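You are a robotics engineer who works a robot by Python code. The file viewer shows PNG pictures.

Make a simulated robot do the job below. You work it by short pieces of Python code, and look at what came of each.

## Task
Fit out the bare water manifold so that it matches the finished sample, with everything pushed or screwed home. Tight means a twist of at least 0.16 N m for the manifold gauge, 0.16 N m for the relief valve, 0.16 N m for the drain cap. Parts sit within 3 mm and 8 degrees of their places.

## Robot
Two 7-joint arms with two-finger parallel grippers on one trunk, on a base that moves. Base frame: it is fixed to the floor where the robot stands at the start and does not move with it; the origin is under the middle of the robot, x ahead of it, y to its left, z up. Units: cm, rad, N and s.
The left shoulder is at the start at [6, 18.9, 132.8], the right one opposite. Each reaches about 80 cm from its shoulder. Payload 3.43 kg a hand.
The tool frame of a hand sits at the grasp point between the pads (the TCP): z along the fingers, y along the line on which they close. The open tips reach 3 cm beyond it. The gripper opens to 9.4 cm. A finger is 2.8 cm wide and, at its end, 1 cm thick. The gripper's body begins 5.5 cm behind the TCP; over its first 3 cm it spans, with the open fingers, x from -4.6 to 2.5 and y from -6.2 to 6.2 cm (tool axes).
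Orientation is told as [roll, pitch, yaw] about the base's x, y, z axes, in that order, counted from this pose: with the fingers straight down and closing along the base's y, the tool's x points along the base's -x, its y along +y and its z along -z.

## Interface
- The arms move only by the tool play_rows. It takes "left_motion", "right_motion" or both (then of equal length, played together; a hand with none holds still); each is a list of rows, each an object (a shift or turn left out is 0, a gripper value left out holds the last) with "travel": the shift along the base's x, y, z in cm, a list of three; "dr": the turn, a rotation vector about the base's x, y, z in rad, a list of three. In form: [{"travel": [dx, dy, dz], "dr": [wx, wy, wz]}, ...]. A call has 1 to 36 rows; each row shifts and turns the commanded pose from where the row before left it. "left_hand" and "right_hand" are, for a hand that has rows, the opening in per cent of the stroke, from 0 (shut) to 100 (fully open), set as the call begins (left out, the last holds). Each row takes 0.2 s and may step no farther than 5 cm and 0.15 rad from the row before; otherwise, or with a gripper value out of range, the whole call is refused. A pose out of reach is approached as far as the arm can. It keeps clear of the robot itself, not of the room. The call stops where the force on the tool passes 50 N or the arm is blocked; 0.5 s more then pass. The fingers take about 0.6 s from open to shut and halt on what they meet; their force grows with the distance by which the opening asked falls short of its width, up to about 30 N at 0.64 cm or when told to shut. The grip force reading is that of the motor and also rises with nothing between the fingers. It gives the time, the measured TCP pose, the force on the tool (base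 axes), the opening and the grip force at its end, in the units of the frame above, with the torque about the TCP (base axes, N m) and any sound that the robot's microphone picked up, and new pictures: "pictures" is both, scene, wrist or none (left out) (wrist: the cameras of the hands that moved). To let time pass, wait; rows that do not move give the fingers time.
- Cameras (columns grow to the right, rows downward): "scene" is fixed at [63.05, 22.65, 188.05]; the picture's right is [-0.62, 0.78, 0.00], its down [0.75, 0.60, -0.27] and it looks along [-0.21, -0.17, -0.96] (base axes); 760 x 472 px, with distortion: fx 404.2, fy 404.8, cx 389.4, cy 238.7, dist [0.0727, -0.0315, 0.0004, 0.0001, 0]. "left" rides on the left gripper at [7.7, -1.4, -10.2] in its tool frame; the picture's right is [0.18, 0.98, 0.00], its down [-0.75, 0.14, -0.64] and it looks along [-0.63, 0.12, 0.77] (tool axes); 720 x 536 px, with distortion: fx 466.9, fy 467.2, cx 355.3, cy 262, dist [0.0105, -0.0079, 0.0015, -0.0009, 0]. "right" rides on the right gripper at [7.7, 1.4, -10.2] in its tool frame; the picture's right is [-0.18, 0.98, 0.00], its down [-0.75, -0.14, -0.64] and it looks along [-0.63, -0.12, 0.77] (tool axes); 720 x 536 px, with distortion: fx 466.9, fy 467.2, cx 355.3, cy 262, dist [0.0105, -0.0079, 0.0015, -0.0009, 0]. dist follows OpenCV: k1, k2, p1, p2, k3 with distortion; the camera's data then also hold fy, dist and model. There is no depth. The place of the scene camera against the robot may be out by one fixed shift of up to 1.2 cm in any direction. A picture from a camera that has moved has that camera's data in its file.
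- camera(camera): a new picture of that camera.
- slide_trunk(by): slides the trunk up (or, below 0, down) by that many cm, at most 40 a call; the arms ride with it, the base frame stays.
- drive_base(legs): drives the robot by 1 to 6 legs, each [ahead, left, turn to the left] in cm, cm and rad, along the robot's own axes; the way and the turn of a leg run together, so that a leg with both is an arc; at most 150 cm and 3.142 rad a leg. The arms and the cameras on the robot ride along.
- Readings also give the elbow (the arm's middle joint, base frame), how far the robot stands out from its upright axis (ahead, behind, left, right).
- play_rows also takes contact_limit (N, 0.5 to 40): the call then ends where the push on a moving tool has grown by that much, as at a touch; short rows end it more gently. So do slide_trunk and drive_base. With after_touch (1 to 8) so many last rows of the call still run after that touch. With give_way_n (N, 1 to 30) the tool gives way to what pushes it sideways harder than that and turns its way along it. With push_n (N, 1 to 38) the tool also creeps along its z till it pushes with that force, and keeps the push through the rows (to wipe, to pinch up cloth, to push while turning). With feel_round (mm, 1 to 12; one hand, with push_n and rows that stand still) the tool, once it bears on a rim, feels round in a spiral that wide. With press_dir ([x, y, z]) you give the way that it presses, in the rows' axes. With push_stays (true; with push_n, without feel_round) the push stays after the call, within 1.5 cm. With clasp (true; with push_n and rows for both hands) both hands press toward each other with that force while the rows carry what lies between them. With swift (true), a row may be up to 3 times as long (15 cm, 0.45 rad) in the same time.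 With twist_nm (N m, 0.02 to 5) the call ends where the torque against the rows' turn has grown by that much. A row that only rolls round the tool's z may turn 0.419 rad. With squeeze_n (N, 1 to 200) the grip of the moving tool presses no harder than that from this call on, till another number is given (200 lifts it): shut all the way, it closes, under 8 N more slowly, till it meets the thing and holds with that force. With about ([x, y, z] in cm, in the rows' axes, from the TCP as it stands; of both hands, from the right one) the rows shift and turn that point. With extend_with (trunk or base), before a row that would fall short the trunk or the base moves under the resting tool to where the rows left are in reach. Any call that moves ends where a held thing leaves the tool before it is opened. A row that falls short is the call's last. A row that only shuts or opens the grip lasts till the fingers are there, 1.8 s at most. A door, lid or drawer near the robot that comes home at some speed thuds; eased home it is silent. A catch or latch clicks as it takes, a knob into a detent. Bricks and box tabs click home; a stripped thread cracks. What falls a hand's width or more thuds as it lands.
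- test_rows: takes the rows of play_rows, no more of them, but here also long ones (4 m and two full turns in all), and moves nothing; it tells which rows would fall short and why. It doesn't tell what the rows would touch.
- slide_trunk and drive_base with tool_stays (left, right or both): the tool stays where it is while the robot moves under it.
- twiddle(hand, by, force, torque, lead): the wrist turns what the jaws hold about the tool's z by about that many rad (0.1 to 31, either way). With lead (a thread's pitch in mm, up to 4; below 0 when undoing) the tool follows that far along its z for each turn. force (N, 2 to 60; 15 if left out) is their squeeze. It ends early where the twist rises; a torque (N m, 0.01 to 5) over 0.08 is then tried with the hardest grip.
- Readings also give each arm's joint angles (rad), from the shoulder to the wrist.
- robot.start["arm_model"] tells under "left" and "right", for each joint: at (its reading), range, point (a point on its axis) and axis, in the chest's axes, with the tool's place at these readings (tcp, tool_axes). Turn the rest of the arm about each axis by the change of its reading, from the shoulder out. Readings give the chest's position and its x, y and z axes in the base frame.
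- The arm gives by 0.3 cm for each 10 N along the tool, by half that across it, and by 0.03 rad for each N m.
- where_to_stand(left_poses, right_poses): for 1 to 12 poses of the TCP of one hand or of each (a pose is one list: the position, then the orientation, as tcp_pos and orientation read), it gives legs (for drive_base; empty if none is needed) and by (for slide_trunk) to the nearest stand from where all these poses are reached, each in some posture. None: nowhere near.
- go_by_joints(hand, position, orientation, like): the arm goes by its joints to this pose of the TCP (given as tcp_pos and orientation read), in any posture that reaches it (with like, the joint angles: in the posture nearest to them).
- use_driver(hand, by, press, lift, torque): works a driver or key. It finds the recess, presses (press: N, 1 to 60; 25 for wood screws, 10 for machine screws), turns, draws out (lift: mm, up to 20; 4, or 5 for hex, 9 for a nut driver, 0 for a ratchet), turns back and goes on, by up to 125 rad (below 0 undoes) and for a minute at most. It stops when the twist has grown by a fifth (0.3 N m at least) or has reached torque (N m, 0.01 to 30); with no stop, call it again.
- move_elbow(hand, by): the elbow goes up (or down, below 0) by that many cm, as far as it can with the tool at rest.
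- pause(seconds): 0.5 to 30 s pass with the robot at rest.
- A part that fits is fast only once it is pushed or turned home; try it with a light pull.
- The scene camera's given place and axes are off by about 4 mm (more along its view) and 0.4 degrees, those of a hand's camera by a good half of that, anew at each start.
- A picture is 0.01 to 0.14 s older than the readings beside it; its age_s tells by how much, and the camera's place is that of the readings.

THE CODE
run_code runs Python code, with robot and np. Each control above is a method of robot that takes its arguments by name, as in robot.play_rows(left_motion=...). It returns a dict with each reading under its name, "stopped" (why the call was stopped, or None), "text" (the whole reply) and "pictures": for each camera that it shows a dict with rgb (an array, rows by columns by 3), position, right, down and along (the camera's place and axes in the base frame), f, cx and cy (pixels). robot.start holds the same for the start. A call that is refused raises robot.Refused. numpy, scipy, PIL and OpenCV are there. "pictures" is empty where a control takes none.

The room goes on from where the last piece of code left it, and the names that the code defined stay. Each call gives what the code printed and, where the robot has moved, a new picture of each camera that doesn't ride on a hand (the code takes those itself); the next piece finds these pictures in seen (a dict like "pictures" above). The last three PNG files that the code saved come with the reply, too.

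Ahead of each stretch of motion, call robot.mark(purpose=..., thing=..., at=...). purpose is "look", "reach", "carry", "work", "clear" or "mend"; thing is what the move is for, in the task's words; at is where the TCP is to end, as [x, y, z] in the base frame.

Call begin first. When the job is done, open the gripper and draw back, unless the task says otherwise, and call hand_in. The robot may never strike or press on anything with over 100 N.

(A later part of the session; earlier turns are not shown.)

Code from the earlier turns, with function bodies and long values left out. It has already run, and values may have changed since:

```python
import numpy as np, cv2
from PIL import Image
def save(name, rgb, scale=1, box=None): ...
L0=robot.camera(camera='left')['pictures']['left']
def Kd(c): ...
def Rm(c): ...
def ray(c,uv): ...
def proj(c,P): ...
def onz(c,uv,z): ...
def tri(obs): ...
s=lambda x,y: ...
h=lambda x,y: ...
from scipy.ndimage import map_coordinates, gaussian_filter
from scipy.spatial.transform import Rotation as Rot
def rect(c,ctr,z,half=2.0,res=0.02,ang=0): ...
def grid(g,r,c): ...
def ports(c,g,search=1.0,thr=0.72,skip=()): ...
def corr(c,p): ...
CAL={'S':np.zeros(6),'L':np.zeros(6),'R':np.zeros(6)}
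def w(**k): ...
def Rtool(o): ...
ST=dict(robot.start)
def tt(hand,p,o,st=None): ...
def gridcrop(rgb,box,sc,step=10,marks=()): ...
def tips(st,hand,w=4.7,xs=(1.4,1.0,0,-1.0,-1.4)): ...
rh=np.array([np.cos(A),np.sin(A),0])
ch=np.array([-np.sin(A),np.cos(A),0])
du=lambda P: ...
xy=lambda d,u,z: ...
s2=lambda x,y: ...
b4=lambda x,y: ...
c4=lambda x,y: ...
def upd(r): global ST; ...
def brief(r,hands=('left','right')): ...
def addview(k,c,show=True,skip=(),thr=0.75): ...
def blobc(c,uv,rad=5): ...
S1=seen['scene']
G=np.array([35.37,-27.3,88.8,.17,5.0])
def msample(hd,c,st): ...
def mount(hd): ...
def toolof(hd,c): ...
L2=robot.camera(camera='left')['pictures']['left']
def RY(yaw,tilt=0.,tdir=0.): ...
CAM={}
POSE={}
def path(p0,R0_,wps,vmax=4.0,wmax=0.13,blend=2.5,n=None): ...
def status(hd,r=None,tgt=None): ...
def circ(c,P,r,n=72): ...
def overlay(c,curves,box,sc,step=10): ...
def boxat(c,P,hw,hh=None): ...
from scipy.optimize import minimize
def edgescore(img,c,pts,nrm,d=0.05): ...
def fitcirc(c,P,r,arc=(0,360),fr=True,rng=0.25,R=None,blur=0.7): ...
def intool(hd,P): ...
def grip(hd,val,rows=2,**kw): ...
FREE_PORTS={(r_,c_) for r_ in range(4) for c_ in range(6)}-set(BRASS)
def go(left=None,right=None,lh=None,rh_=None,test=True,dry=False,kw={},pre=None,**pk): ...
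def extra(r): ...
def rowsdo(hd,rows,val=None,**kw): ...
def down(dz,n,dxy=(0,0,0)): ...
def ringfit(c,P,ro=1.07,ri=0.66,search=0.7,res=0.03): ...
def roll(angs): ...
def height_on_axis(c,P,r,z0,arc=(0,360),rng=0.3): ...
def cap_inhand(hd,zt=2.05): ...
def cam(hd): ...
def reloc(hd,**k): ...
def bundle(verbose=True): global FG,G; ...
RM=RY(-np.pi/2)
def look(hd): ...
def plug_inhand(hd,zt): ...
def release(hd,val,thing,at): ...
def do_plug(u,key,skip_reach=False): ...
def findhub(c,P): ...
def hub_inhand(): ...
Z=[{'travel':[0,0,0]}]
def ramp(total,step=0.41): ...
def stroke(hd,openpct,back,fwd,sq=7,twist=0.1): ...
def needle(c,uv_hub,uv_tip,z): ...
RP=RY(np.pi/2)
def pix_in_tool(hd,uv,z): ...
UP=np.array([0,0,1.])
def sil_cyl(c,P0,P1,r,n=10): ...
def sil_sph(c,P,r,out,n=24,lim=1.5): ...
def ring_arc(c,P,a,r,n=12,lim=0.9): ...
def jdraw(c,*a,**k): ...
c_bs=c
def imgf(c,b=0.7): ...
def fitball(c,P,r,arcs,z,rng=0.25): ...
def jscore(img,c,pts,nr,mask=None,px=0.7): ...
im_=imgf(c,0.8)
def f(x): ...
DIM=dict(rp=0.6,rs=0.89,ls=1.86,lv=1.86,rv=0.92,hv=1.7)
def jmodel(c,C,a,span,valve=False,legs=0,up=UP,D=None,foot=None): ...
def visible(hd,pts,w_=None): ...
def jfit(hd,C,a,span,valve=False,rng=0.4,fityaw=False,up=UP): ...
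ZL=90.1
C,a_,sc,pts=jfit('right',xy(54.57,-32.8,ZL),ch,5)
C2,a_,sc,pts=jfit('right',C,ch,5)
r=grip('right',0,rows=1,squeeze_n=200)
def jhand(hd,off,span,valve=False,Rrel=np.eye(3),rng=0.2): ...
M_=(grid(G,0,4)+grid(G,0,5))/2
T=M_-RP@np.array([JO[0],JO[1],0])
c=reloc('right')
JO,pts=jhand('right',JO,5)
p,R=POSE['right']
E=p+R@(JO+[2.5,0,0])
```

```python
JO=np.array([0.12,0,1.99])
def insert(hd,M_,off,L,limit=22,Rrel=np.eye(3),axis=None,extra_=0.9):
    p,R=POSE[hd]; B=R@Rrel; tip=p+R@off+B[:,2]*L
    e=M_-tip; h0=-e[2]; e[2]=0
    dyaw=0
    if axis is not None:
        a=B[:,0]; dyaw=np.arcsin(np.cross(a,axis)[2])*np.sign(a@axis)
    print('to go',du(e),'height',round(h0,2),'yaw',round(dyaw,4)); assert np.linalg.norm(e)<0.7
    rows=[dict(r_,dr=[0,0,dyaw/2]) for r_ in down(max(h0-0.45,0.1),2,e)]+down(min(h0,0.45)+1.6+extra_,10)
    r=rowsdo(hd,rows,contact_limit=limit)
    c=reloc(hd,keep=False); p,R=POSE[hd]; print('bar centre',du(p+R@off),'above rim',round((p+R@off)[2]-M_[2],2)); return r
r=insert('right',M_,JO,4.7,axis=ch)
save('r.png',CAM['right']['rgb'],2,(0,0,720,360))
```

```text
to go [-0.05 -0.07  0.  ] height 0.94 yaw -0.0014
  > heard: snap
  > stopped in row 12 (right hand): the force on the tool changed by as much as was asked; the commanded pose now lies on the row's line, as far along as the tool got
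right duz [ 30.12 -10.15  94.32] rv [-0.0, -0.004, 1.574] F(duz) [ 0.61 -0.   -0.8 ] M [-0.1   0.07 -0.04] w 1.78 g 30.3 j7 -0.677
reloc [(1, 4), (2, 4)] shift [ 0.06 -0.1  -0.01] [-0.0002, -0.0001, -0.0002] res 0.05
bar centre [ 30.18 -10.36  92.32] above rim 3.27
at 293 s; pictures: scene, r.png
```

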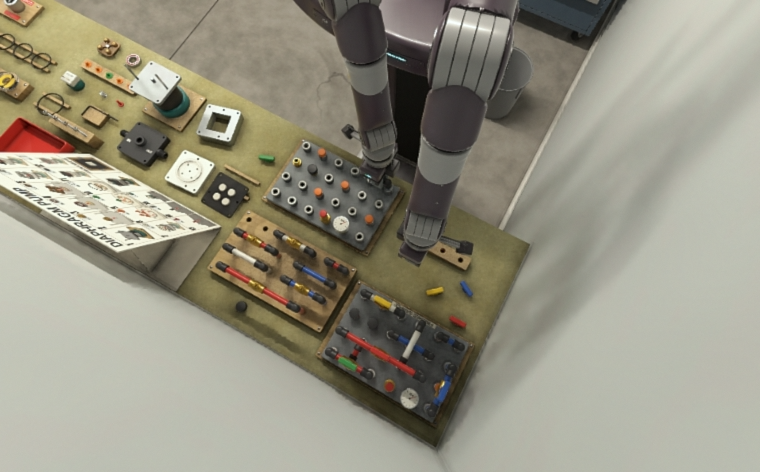

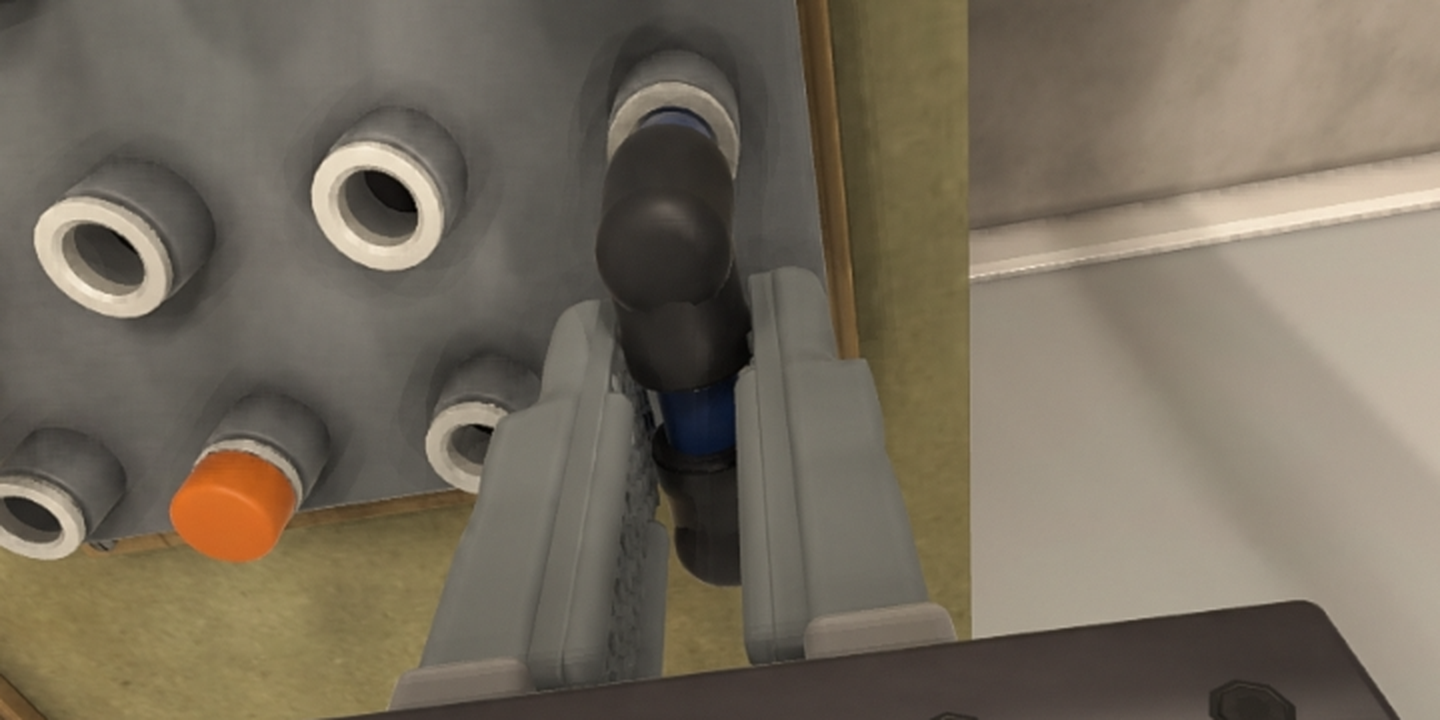

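```python
zr=G[2]
Lc0=corr(L0,CAL['L']); Lc2=corr(L2,CAL['L']); S=corr(S1,CAL['S'])
l4=lambda x,y:(270+x/4-.375,160+y/4-.375)
print('rims L0',[du(onz(Lc0,l4(*q),zr)) for q in ((197,219),(640,220),(1300,225),(211,543),(403,545))])
# white valve bar in L0: pipe centre line points, left and right of the valve
for z in (92.0,92.15,92.3,92.45): print(z,du(onz(Lc0,l4(305,311),z)),du(onz(Lc0,l4(545,314),z)),du(onz(Lc0,l4(790,490),z)))
img=imgf(Lc0,0.8)
r00=onz(Lc0,l4(197,219),zr); r02=onz(Lc0,l4(640,220),zr); Cm=(r00+r02)/2
zs=np.arange(91.6,93,0.05); sc=[jscore(img,Lc0,*jmodel(Lc0,np.array([Cm[0],Cm[1],z]),ch,10,True)) for z in zs]; zb_=zs[np.argmax(sc)]; print('sample low bar',zb_-zr)
Image.fromarray(overlay(Lc0,[jdraw(Lc0,np.array([Cm[0],Cm[1],zb_]),ch,10,True),circ(Lc0,r00,1.07),circ(Lc0,r02,1.07)],(295,190,460,280),8,10)).save('a.png')
```

```text
rims L0 [array([56.97,  0.58, 89.05]), array([56.86, 10.52, 89.05]), array([56.78, 25.37, 89.05]), array([67.  ,  0.59, 89.05]), array([67.01,  5.56, 89.05])]
92.0 [57.3   3.05 92.  ] [57.31  8.17 92.  ] [62.29 14.26 92.  ]
92.15 [57.19  3.05 92.15] [57.2   8.15 92.15] [62.16 14.21 92.15]
92.3 [57.08  3.05 92.3 ] [57.09  8.13 92.3 ] [62.02 14.16 92.3 ]
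92.45 [56.97  3.05 92.45] [56.98  8.11 92.45] [61.89 14.1  92.45]
sample low bar 3.503922527158295
at 293 s; pictures: a.png
```

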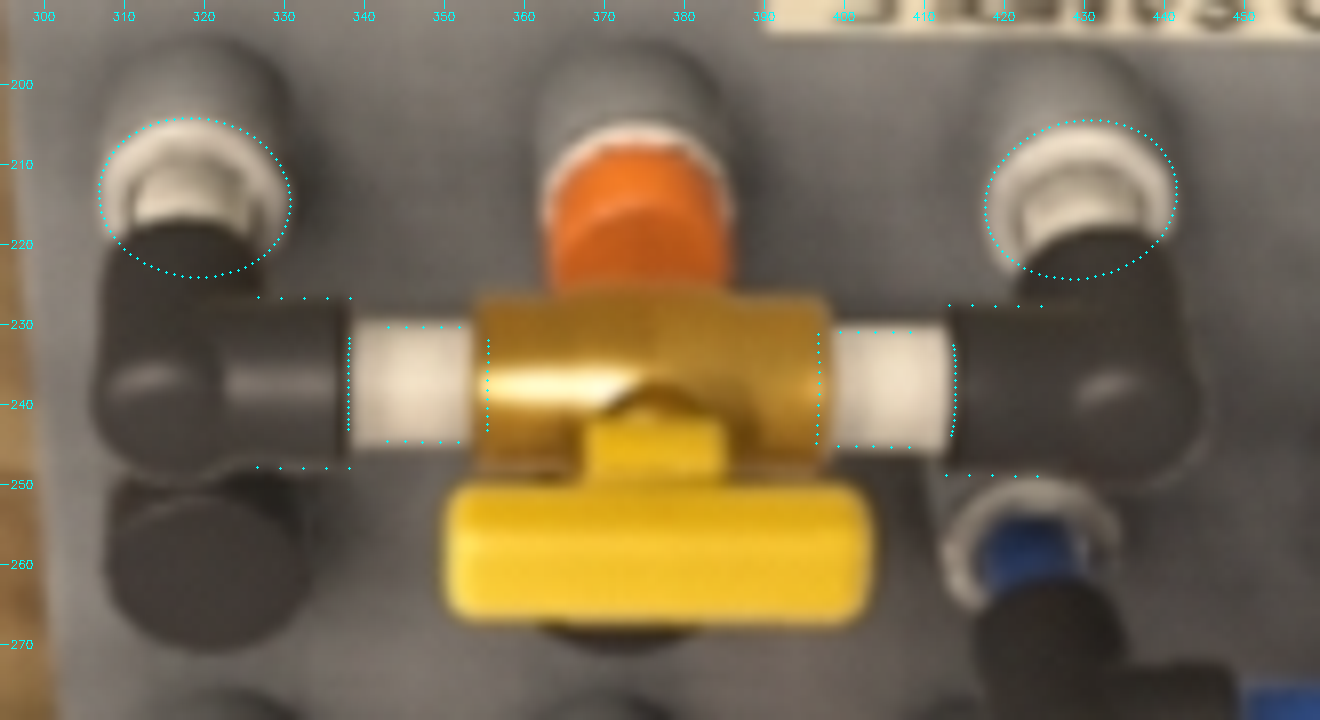

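```python
DIM['hv']=1.85; DIM['rv']=0.93
robot.mark(purpose='work',thing='short blue pipe bridge',at=POSE['right'][0].tolist())
r=rowsdo('right',down(-0.3,3)+Z*2)
c=reloc('right',keep=False); p,R=POSE['right']; print('above rim',(p+R@JO)[2]-M_[2])
```

```text
right duz [ 30.12 -10.15  94.31] rv [0.0, -0.004, 1.573] F(duz) [ 0.55  4.37 -9.9 ] M [-0.07  0.05  0.02] w 1.78 g 29.5 j7 -0.681
reloc [(1, 4), (2, 4)] shift [ 0.06 -0.1  -0.01] [-0.0002, -0.0001, -0.0002] res 0.05
above rim 3.2697162581106483
at 294 s; pictures: scene
```

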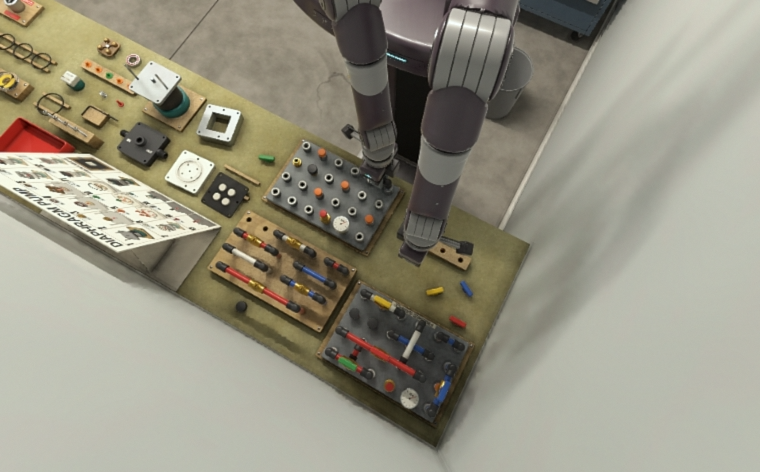

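```python
FREE_PORTS-={(0,4),(0,5)}
release('right',30,'short blue pipe bridge',POSE['right'][0]+[0,0,4]); reloc('right',keep=False,show=False); look('left')
RACK={'white valve':(54.57,-20.75,ZL,10,True),'red short':(54.57,-8.7,ZL,5,False),'red valve':(58.97,-28.3,ZL+2.6,10,True),'blue plain':(58.97,-12.1,ZL,10,False),
      'white plain':(63.37,-28.3,ZL+2.6,10,False),'blue valve':(63.37,-12.1,ZL+2.6,10,True),'red long':(67.77,-20.75,ZL+5.2,20,True)}
C=xy(*RACK['red short'][:3])
robot.mark(purpose='reach',thing='short red pipe bridge',at=(C+[0,0,2]).tolist())
p=POSE['right'][0]
go(right=[(p+[0,0,5],RP,2.5),(xy(36,-30,101.5),None),(xy(41,-48,101.5),None)],left=[(C+[0,0,10]+3*ch-2*rh,RM,2.2),(C+[0,0,6.5],None,1.5)],lh=30)
c=reloc('left'); status('left')
C,a_,sc,pts=jfit('left',C,ch,5); print(du(C),sc,intool('left',C))
Image.fromarray(overlay(c,[pts],(250,0,470,290),4,20)).save('a.png'); save('l.png',CAM['left']['rgb'],2,(0,0,720,360))
```

```text
right duz [ 30.14 -10.29  94.33] rv [0.002, -0.0, 1.572] F(duz) [ 0.28  0.46 -0.4 ] M [0.   0.   0.01] w 2.77 g 0.1 j7 -0.681
left duz [54.56 -8.74 96.42] rv [0.008, 0.001, -1.573] F(duz) [-0.04 -0.81 -0.2 ] M [0.   0.   0.03] w 2.85 g 0.1 j7 -1.417 err [-0.01 -0.04 -0.18] [0.006, -0.004, -0.002]
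right duz [ 40.94 -47.99 101.68] rv [0.003, -0.0, 1.572] F(duz) [ 0.34 -0.97  0.3 ] M [ 0.02 -0.   -0.02] w 2.77 g 0.0 j7 -1.817 err [-0.06  0.01  0.18] [0.002, 0.002, 0.001]
reloc [(2, 3), (3, 5)] shift [-0.04 -0.09 -0.  ] [0.0001, -0.0001, 0.0006] res 0.13
left duz [54.53 -8.83 96.42] rv [0.008, 0.001, -1.572] F(duz) [-0.04 -0.81 -0.2 ] M [0.   0.   0.03] w 2.85 g 0.1 j7 -1.417
[54.57 -8.77 90.1 ] 13.297407150268555 [0.03 0.01 6.32]
at 299 s; pictures: scene, a.png, l.png
```

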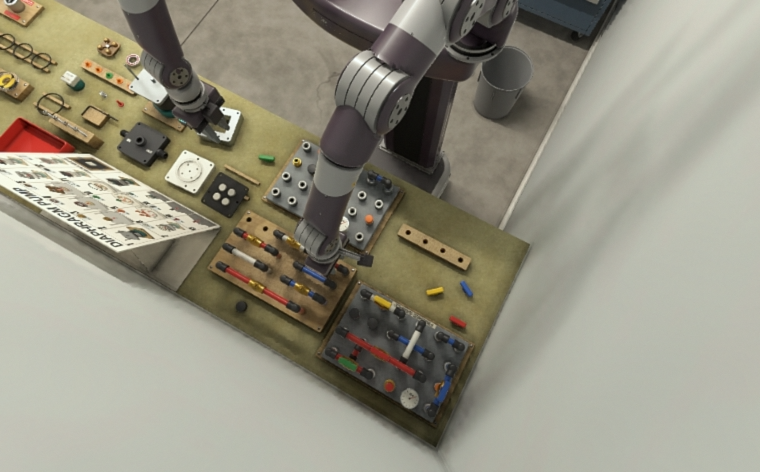

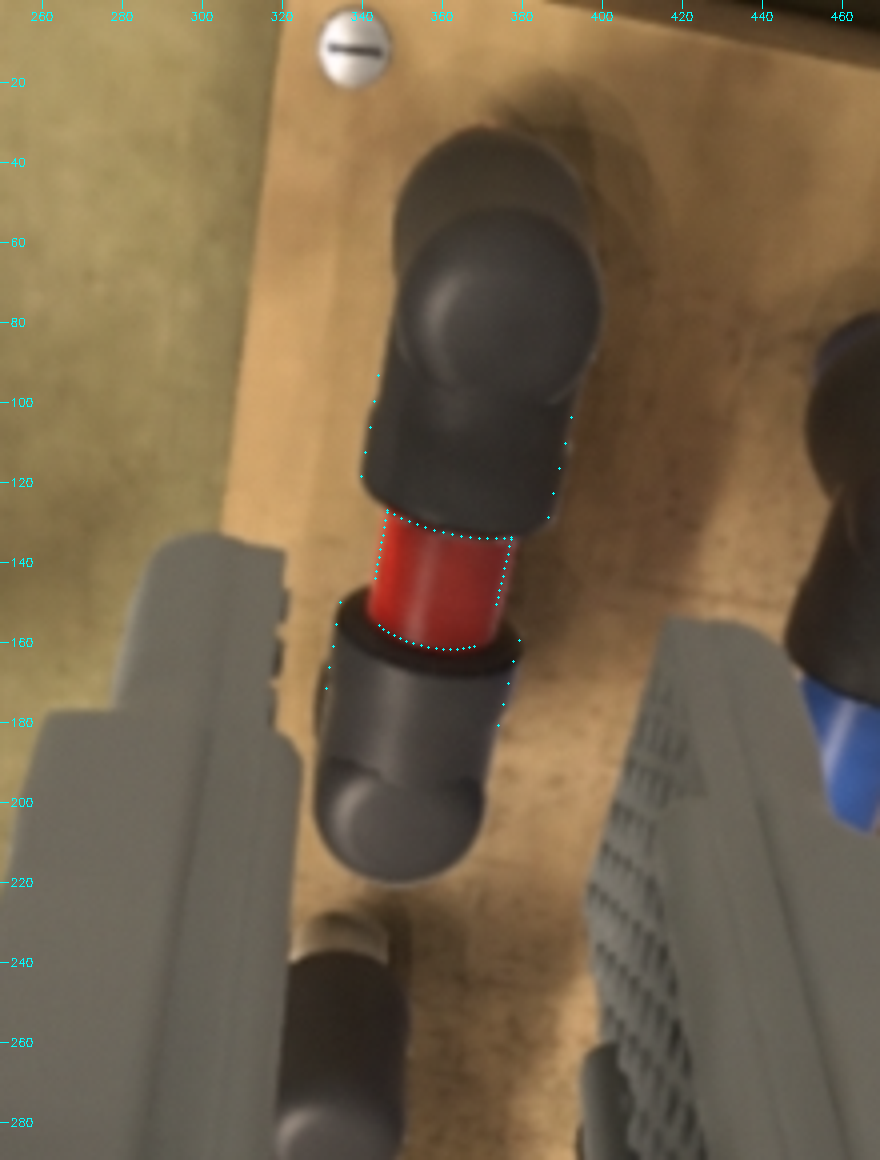

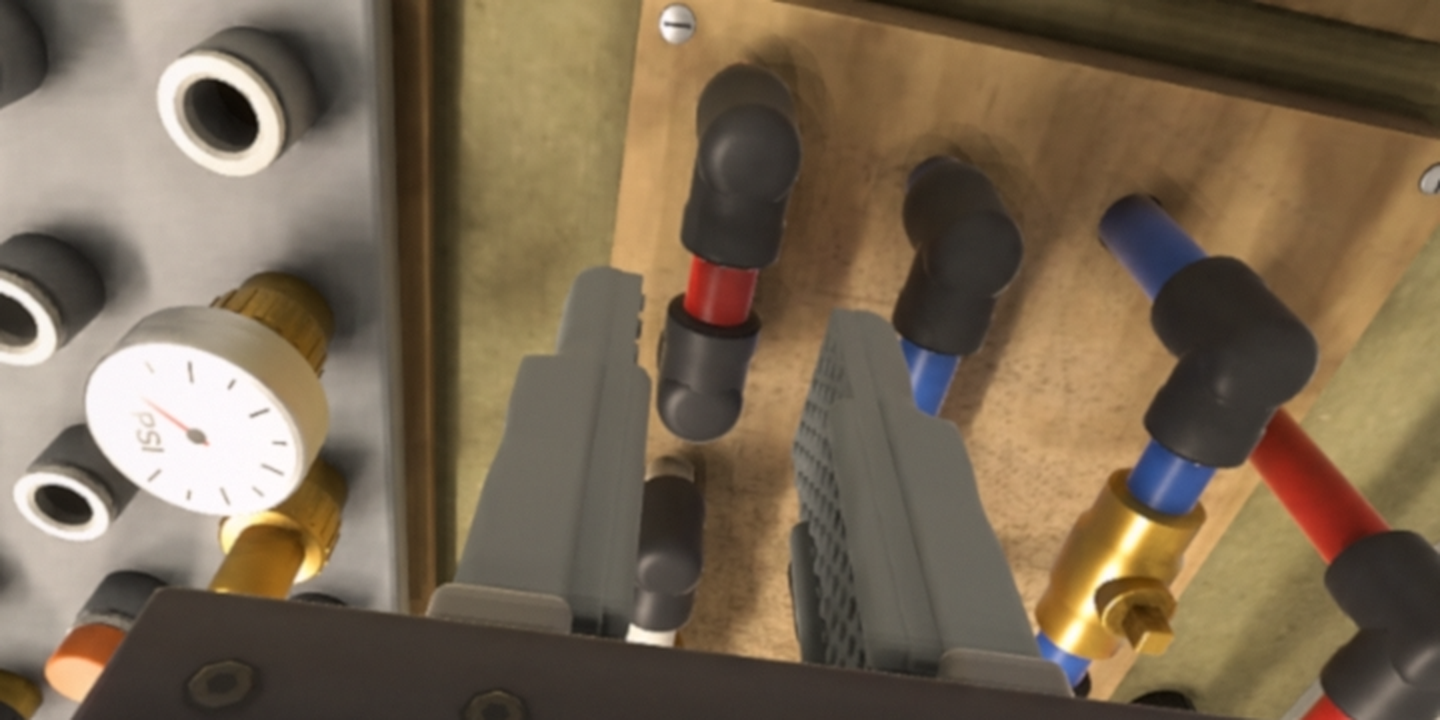

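```python
c_rs=c
def jgrab(hd,C,Rg,span,valve,zt=2.0,tol=0.1,wmin=1.0,wmax_=2.0):
    ax=Rg[:,2]
    go(**{hd:[(C-ax*zt,Rg,1.6)]})
    c=reloc(hd); C2,a_,sc,pts=jfit(hd,C,ch,span,valve,rng=0.3); o=intool(hd,C2); print('pre-grasp',du(C2),o,round(sc,1))
    if abs(o[1])>tol:
        go(**{hd:[(POSE[hd][0]+Rg@np.array([0,o[1],0]),Rg)]})
        c=reloc(hd); C2,a_,sc,pts=jfit(hd,C2,ch,span,valve,rng=0.3); o=intool(hd,C2); print('pre-grasp',du(C2),o,round(sc,1))
    im=overlay(c,[pts],(250,0,470,330),3,20); R=POSE[hd][1]
    r=grip(hd,0,rows=1,squeeze_n=200); assert wmin<r[hd+'_width']<wmax_
    return o,im
JO,im1=jgrab('left',C,RM,5,False); JO[1]=0
R0y=RY(0); M_=(grid(G,2,1)+grid(G,3,1))/2
T=M_-R0y@np.array([JO[0],0,0]); T[2]=M_[2]+1.0+4.7+JO[2]
robot.mark(purpose='carry',thing='short red pipe bridge',at=(M_+[0,0,5.3]).tolist())
p=POSE['left'][0]
go(left=[(p+[0,0,3],RM,1.8),(p+[0,0,8.6]-0.7*rh-1*ch,RY(-1.45),3),(T+[0,0,3.9]+1.5*rh+2*ch,R0y),(T,None,2)],wmax=0.145)
c=reloc('left'); status('left'); p,R=POSE['left']; print('to go',du(M_-(p+R@JO)))
E=p+R@(JO+[2.5,0,4.7])
Image.fromarray(np.hstack([im1,overlay(c,[circ(c,grid(G,2,1),1.07),circ(c,E,0.6)],(250,0,470,330),3,20)])).save('a.png')
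```

```text
left duz [54.55 -8.83 92.34] rv [-0.004, 0.007, -1.572] F(duz) [-0.41  0.58  0.  ] M [0.   0.02 0.03] w 2.85 g 0.0 j7 -1.428 err [-0.02 -0.06  0.24] [0.002, 0.007, -0.001]
reloc [(3, 5)] shift [-0.02  0.03 -0.  ] [0.0, 0.0, -0.0001] res 0.02
pre-grasp [54.61 -8.76 90.1 ] [0.03 0.1  2.24] 9.3
left duz [54.79 -8.77 92.32] rv [0.002, -0.003, -1.572] F(duz) [ 0.15 -0.33 -0.5 ] M [0.   0.01 0.  ] w 2.85 g 0.0 j7 -1.431 err [ 0.16  0.03 -0.02] [-0.001, -0.003, -0.001]
no ports seen
pre-grasp [54.7  -8.81 90.1 ] [-0.04 -0.09  2.22] 9.1
left duz [54.74 -8.79 92.32] rv [0.002, -0.002, -1.572] F(duz) [ 0.59  0.51 -0.2 ] M [-0.03  0.02  0.01] w 1.78 g 30.0 j7 -1.429
left duz [ 42.71 -28.    96.89] rv [0.004, -0.004, 0.003] F(duz) [-0.23  0.44 -0.4 ] M [ 0.01 -0.02  0.  ] w 1.78 g 29.9 j7 0.642 err [ 0.09 -0.21 -0.08] [0.004, -0.004, 0.003]
reloc [(2, 3), (3, 0), (3, 2)] shift [-0.1   0.15  0.03] [0.0007, 0.0003, -0.0002] res 0.12
left duz [ 42.61 -27.85  96.92] rv [0.005, -0.004, 0.003] F(duz) [-0.23  0.44 -0.4 ] M [ 0.01 -0.02  0.  ] w 1.78 g 29.9 j7 0.642
to go [-0.    0.05 -5.65]
at 306 s; pictures: scene, a.png
```

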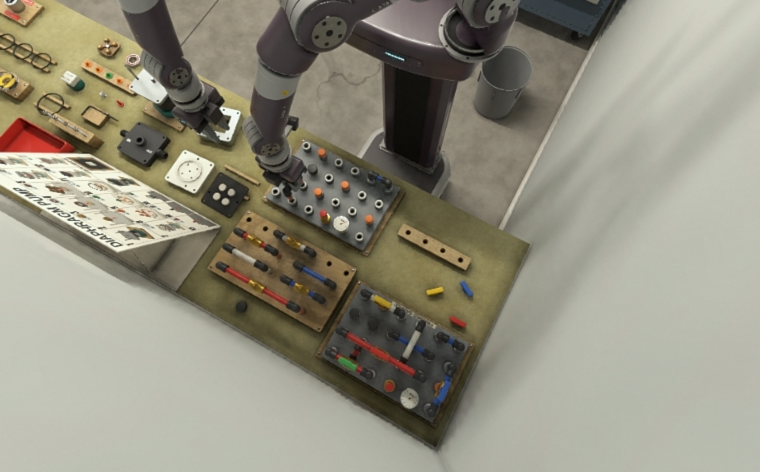

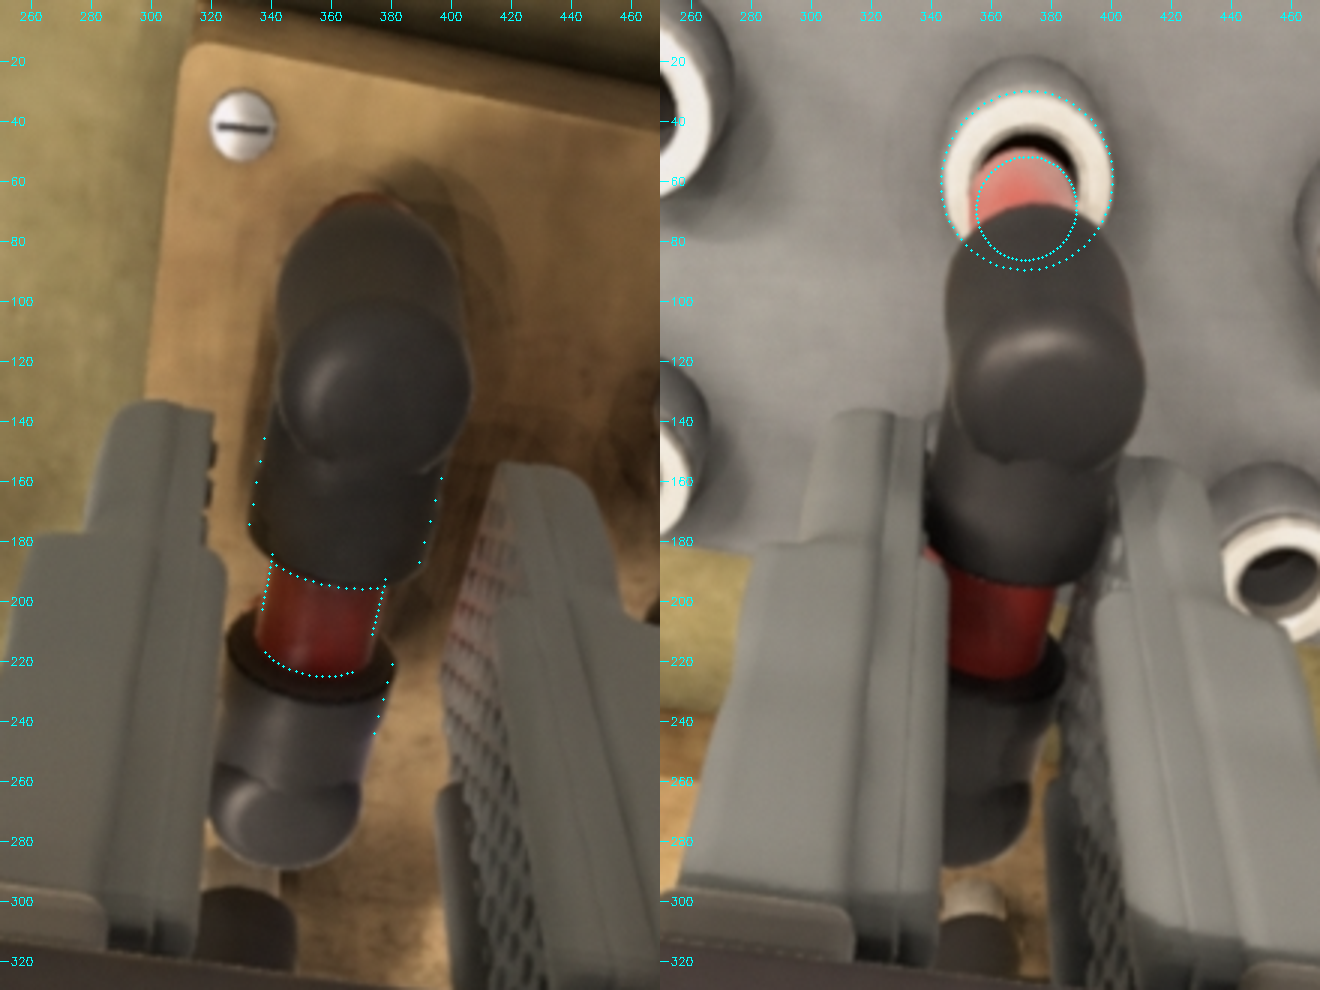

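```python
JO[0]=0.04; JO[1]=-0.03
r=insert('left',M_,JO,4.7,axis=rh)
save('l.png',CAM['left']['rgb'],2,(0,0,720,360))
# heights of the mid and high bridges, from the hover pictures over the rack
def zscan(c,d,u,span,valve,z0,foot=True):
    img=imgf(c,0.8); out=[]
    def f(x):
        pts,nr=jmodel(c,xy(*x),ch,span,valve,legs=x[2]-87.6,foot=x[2]-87.1); uv=proj(c,pts); m=(uv[:,0]>3)&(uv[:,0]<716)&(uv[:,1]>3)&(uv[:,1]<335)
        return -jscore(img,c,pts,nr,mask=m)
    best=min(([d+a,u+b,z0+z] for a in (-.1,0,.1) for b in (-.1,0,.1) for z in np.arange(-.4,.41,.1)),key=f)
    o=minimize(f,best,method='Nelder-Mead',options=dict(initial_simplex=np.array(best)+np.r_[np.zeros((1,3)),np.eye(3)*0.04],xatol=0.003,fatol=1e-3)); return o.x,o.fun
x,fv=zscan(c_rs,63.37,-12.15,10,True,92.7); print(x,fv)
x2,fv=zscan(c_bs,63.37,-28.3,10,False,92.7); print(x2,fv)
Image.fromarray(np.hstack([overlay(c_rs,[jdraw(c_rs,xy(*x),ch,10,True,legs=x[2]-87.6,foot=x[2]-87.1)],(490,80,720,360),3,20),overlay(c_bs,[jdraw(c_bs,xy(*x2),ch,10,False,legs=x2[2]-87.6,foot=x2[2]-87.1)],(0,80,230,360),3,20)])).save('a.png')
```

```text
to go [0.06 0.06 0.  ] height 0.95 yaw -0.0028
  > heard: snap
  > stopped in row 12 (left hand): the force on the tool changed by as much as was asked; the commanded pose now lies on the row's line, as far along as the tool got
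left duz [ 42.76 -27.87  94.41] rv [0.01, -0.001, -0.0] F(duz) [-1.18  0.81  2.8 ] M [-0.01  0.01 -0.02] w 1.78 g 30.1 j7 0.648
reloc [(2, 0), (2, 3), (3, 0)] shift [-0.04  0.06 -0.  ] [-0.0, -0.0, 0.0004] res 0.19
bar centre [ 42.68 -27.82  92.19] above rim 3.15
[ 63.32 -12.22  92.8 ] -10.947478294372559
[ 63.3  -28.36  92.82] -9.073719024658203
at 309 s; pictures: scene, l.png, a.png
```

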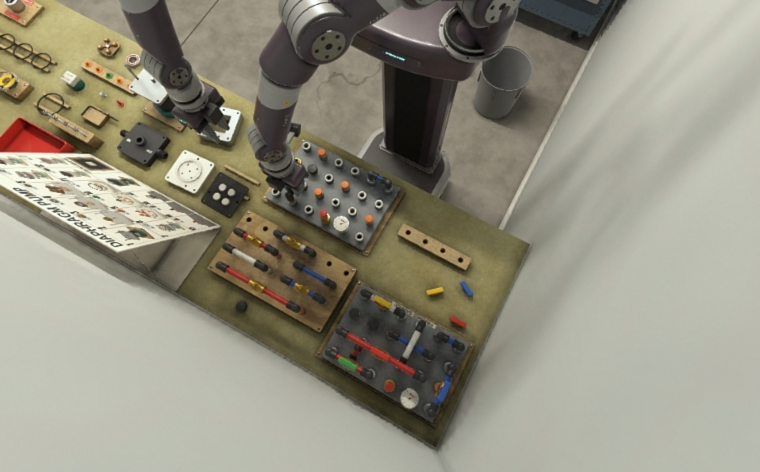

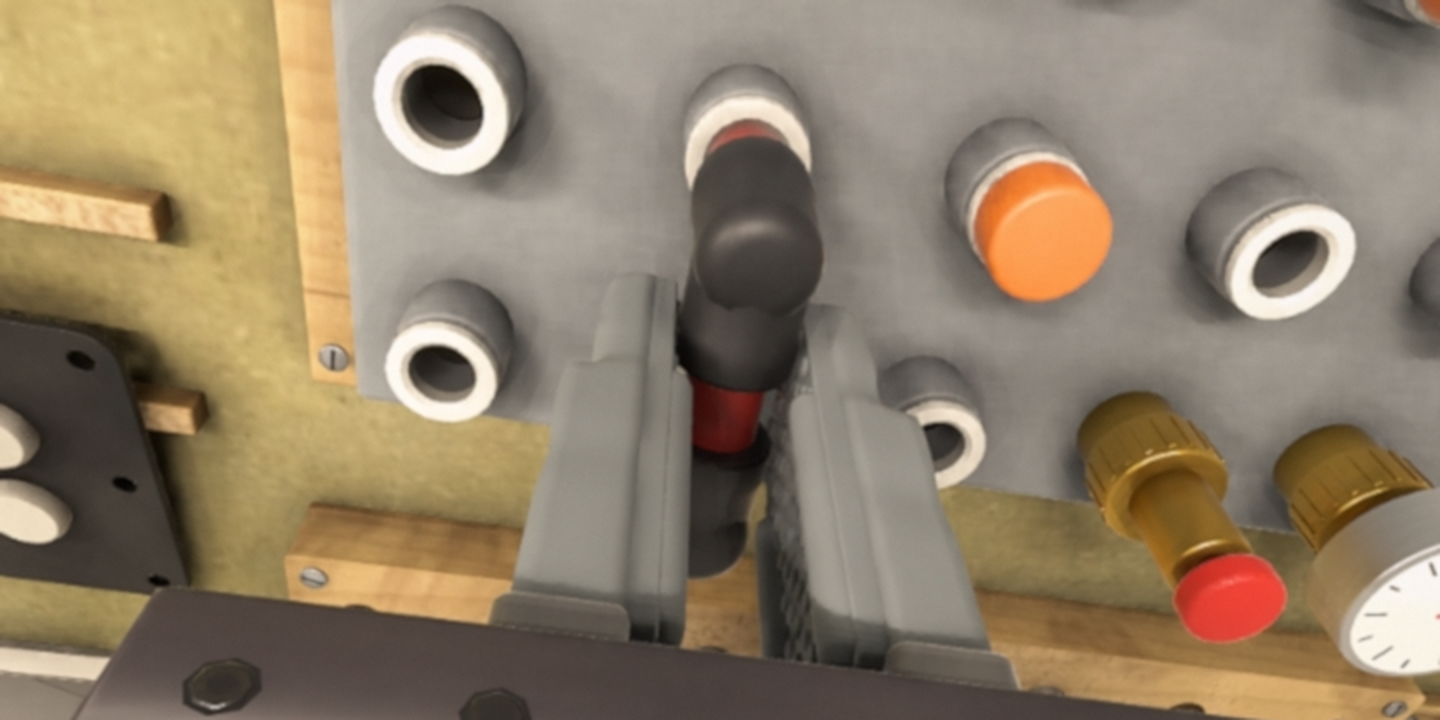

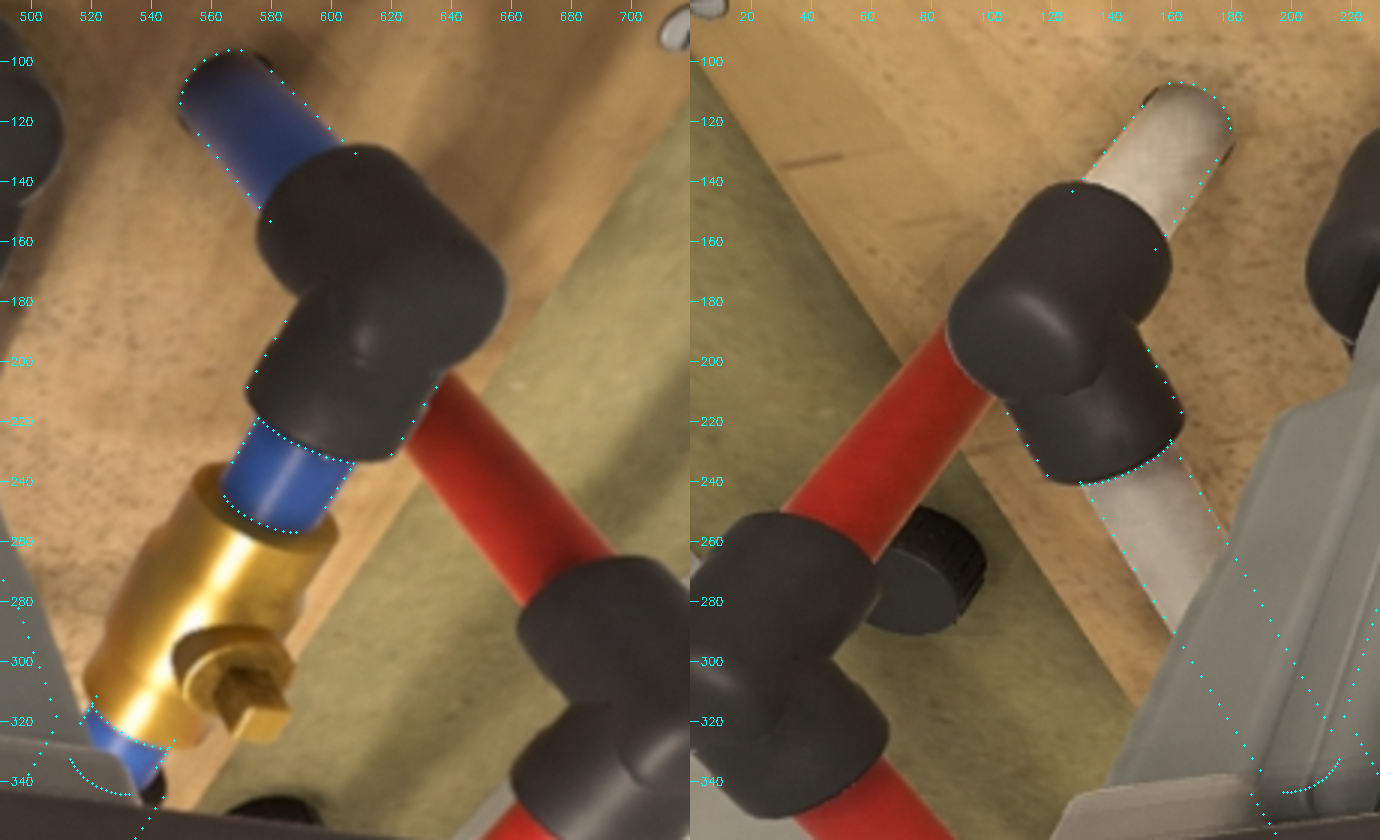

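```python
FREE_PORTS-={(2,1),(3,1)}
ZM=92.78
RACK.update({'red valve':(58.94,-28.35,ZM,10,True),'blue plain':(58.94,-12.2,ZL,10,False),'white plain':(63.32,-28.35,ZM,10,False),'blue valve':(63.32,-12.2,ZM,10,True),'red long':(67.72,-20.78,ZM+2.65,20,True)})
release('left',30,'short red pipe bridge',POSE['left'][0]+[0,0,4]); reloc('left',keep=False,show=False); look('right')
Cr=xy(*RACK['red valve'][:3]); Cl=xy(*RACK['blue plain'][:3])
robot.mark(purpose='reach',thing='red valve bridge',at=(Cr+[0,0,2]).tolist())
p=POSE['left'][0]; pr=POSE['right'][0]
go(left=[(p+[0,0,5],R0y,2.5),(xy(50,-13,101),RY(-1.1)),(Cl+[0,0,10.5],RM),(Cl+[0,0,7.5],None,1.5)],
   right=[(pr+[0,0,0.3]+0.5*rh,RP,0.15),(xy(56,-36,102.5),None,2.5),(Cr+[0,0,9],None,2.5),(Cr+[0,0,6.8],None,1.5)],rh_=33,wmax=0.145)
c=reloc('right'); Cr,a_,sc,pts=jfit('right',Cr,ch,10,True); print(du(Cr),sc,intool('right',Cr))
im1=overlay(c,[pts],(250,0,470,330),3,20)
c=reloc('left'); Cl,a_,sc,pts=jfit('left',Cl,ch,10,False); print(du(Cl),sc,intool('left',Cl))
Image.fromarray(np.hstack([im1,overlay(c,[pts],(250,0,470,330),3,20)])).save('a.png')
```

```text
left duz [ 42.75 -27.8   94.32] rv [0.004, -0.006, 0.002] F(duz) [ 0.28 -0.76  0.4 ] M [0.   0.02 0.01] w 2.78 g 0.1 j7 0.641
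left duz [ 58.79 -12.28  97.58] rv [-0.001, 0.006, -1.572] F(duz) [-0.1   0.63 -0.1 ] M [-0.02 -0.01  0.01] w 2.78 g 0.1 j7 -1.374 err [-0.15 -0.08 -0.02] [0.003, 0.005, -0.001]
right duz [ 58.95 -28.42  99.57] rv [0.005, -0.001, 1.573] F(duz) [ 0.33  0.75 -0.4 ] M [ 0.01 -0.01 -0.01] w 3.13 g 0.0 j7 -1.361 err [ 0.01 -0.07 -0.01] [0.004, 0.003, 0.002]
reloc [(3, 2)] shift [ 0.19  0.03 -0.07] [-0.0, -0.001, -0.0005] res 0.16
[ 58.91 -28.32  92.78] 15.162614822387695 [-0.05  0.21  6.72]
reloc [(3, 2)] shift [-0.01  0.05 -0.04] [0.0004, -0.0002, -0.0004] res 0.09
[ 58.95 -12.29  90.1 ] 18.878196716308594 [-0.09  0.21  7.44]
at 315 s; pictures: scene, a.png
```

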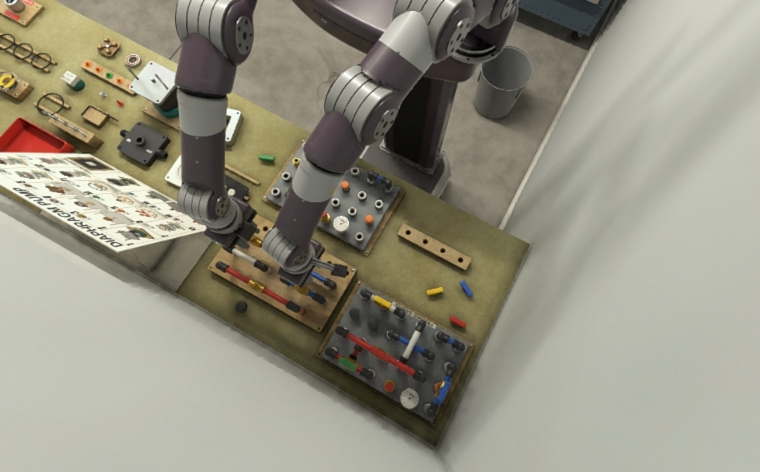

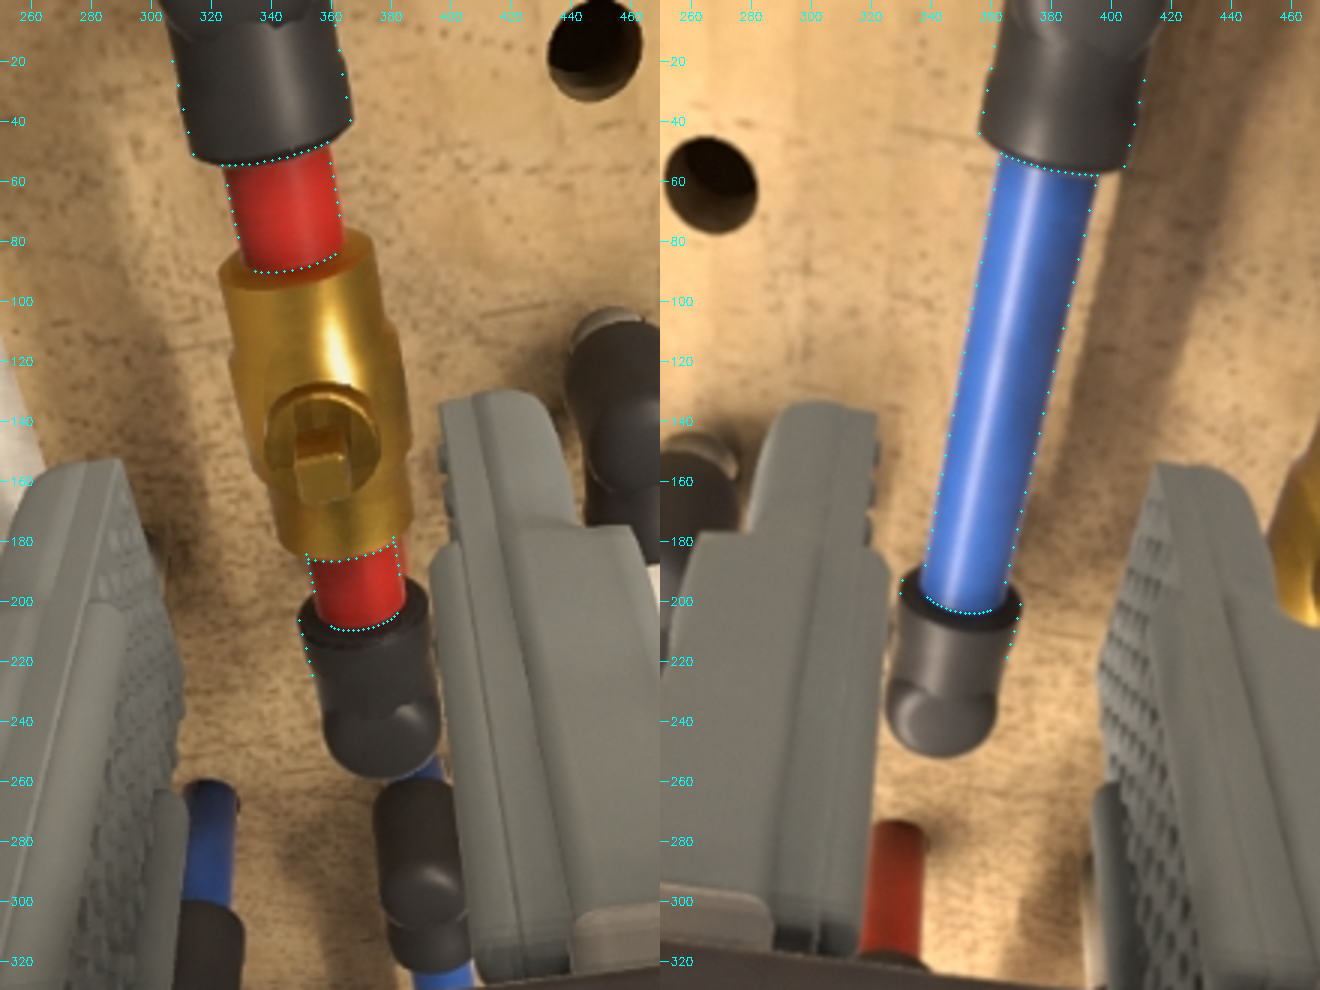

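```python
def jgrab(hd,C,Rg,span,valve,zt=2.0,tol=0.16,wmin=1.0,wmax_=2.3):
    ax=Rg[:,2]
    go(**{hd:[(C-ax*zt,Rg,1.6)]})
    c=reloc(hd); C2,a_,sc,pts=jfit(hd,C,ch,span,valve,rng=0.3); o=intool(hd,C2); print('pre-grasp',du(C2),o,round(sc,1))
    if abs(o[1])>tol:
        go(**{hd:[(POSE[hd][0]+Rg@np.array([0,o[1]*0.7,0]),Rg)]})
        c=reloc(hd); C2,a_,sc,pts=jfit(hd,C2,ch,span,valve,rng=0.3); o=intool(hd,C2); print('pre-grasp',du(C2),o,round(sc,1))
    im=overlay(c,[pts],(250,0,470,330),3,20); R=POSE[hd][1]
    B=np.c_[ch*np.sign(R[:,0]@ch),np.zeros(3),-UP]; B[:,1]=np.cross(B[:,2],B[:,0]); Rrel=R.T@B
    r=grip(hd,0,rows=1,squeeze_n=200); assert wmin<r[hd+'_width']<wmax_
    return o,im,Rrel
JO,im1,Rrel=jgrab('right',Cr,RP,10,True,zt=2.1); print(Rot.from_matrix(Rrel).as_rotvec().round(4).tolist()); oy=JO[1]; JO[1]=0
LM=4.7+ZM-ZL
M_=grid(G,3,1); T=M_-RP@np.array([JO[0],0,0]); T[2]=M_[2]+1.0+LM+JO[2]
robot.mark(purpose='carry',thing='red valve bridge',at=(M_+[0,0,8]).tolist())
p=POSE['right'][0]
go(right=[(p+[0,0,3],RP,1.8),(p+[0,0,7.4]-0.3*rh,None,3),(T+[0,0,2.8]+1.5*rh,None,3.2),(T,None,1.8)])
c=reloc('right'); status('right'); p,R=POSE['right']; print('to go',du(M_-(p+R@JO)))
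pts=proj(c,jmodel(c,p+R@JO,R[:,0],10,True,up=-R[:,2],legs=LM)[0])
Image.fromarray(np.hstack([im1,overlay(c,[pts,circ(c,grid(G,3,0),1.07),circ(c,grid(G,3,2),1.07)],(250,0,470,330),3,20)])).save('a.png')
save('r.png',CAM['right']['rgb'],2,(0,0,720,360))
```

```text
right duz [ 58.67 -28.18  94.79] rv [-0.006, 0.004, 1.573] F(duz) [-0.71 -0.59 -0.8 ] M [-0.01  0.01  0.01] w 3.13 g 0.0 j7 -1.346 err [-0.25  0.14 -0.09] [-0.006, -0.001, 0.002]
no ports seen
pre-grasp [ 58.82 -28.3   92.78] [ 0.11 -0.15  2.01] 13.0
right duz [ 58.71 -28.23  94.78] rv [-0.006, 0.004, 1.573] F(duz) [0.05 0.3  0.9 ] M [ 0.03 -0.01 -0.03] w 1.96 g 29.8 j7 -1.346
[-0.0013, -0.0058, 0.0021]
right duz [ 45.04 -27.92  99.57] rv [-0.003, -0.002, 1.568] F(duz) [0.44 0.23 0.1 ] M [-0.03  0.02  0.  ] w 1.96 g 29.1 j7 -1.262 err [-0.11 -0.24  0.14] [-0.001, -0.004, -0.003]
reloc [(0, 2), (0, 3), (1, 2), (2, 3)] shift [0.15 0.02 0.05] [0.0002, 0.0002, -0.0008] res 0.23
right duz [ 45.19 -27.9   99.62] rv [-0.003, -0.003, 1.567] F(duz) [0.44 0.23 0.1 ] M [-0.03  0.02  0.  ] w 1.96 g 29.1 j7 -1.262
to go [-0.05  0.22 -8.57]
at 320 s; pictures: scene, a.png, r.png
```

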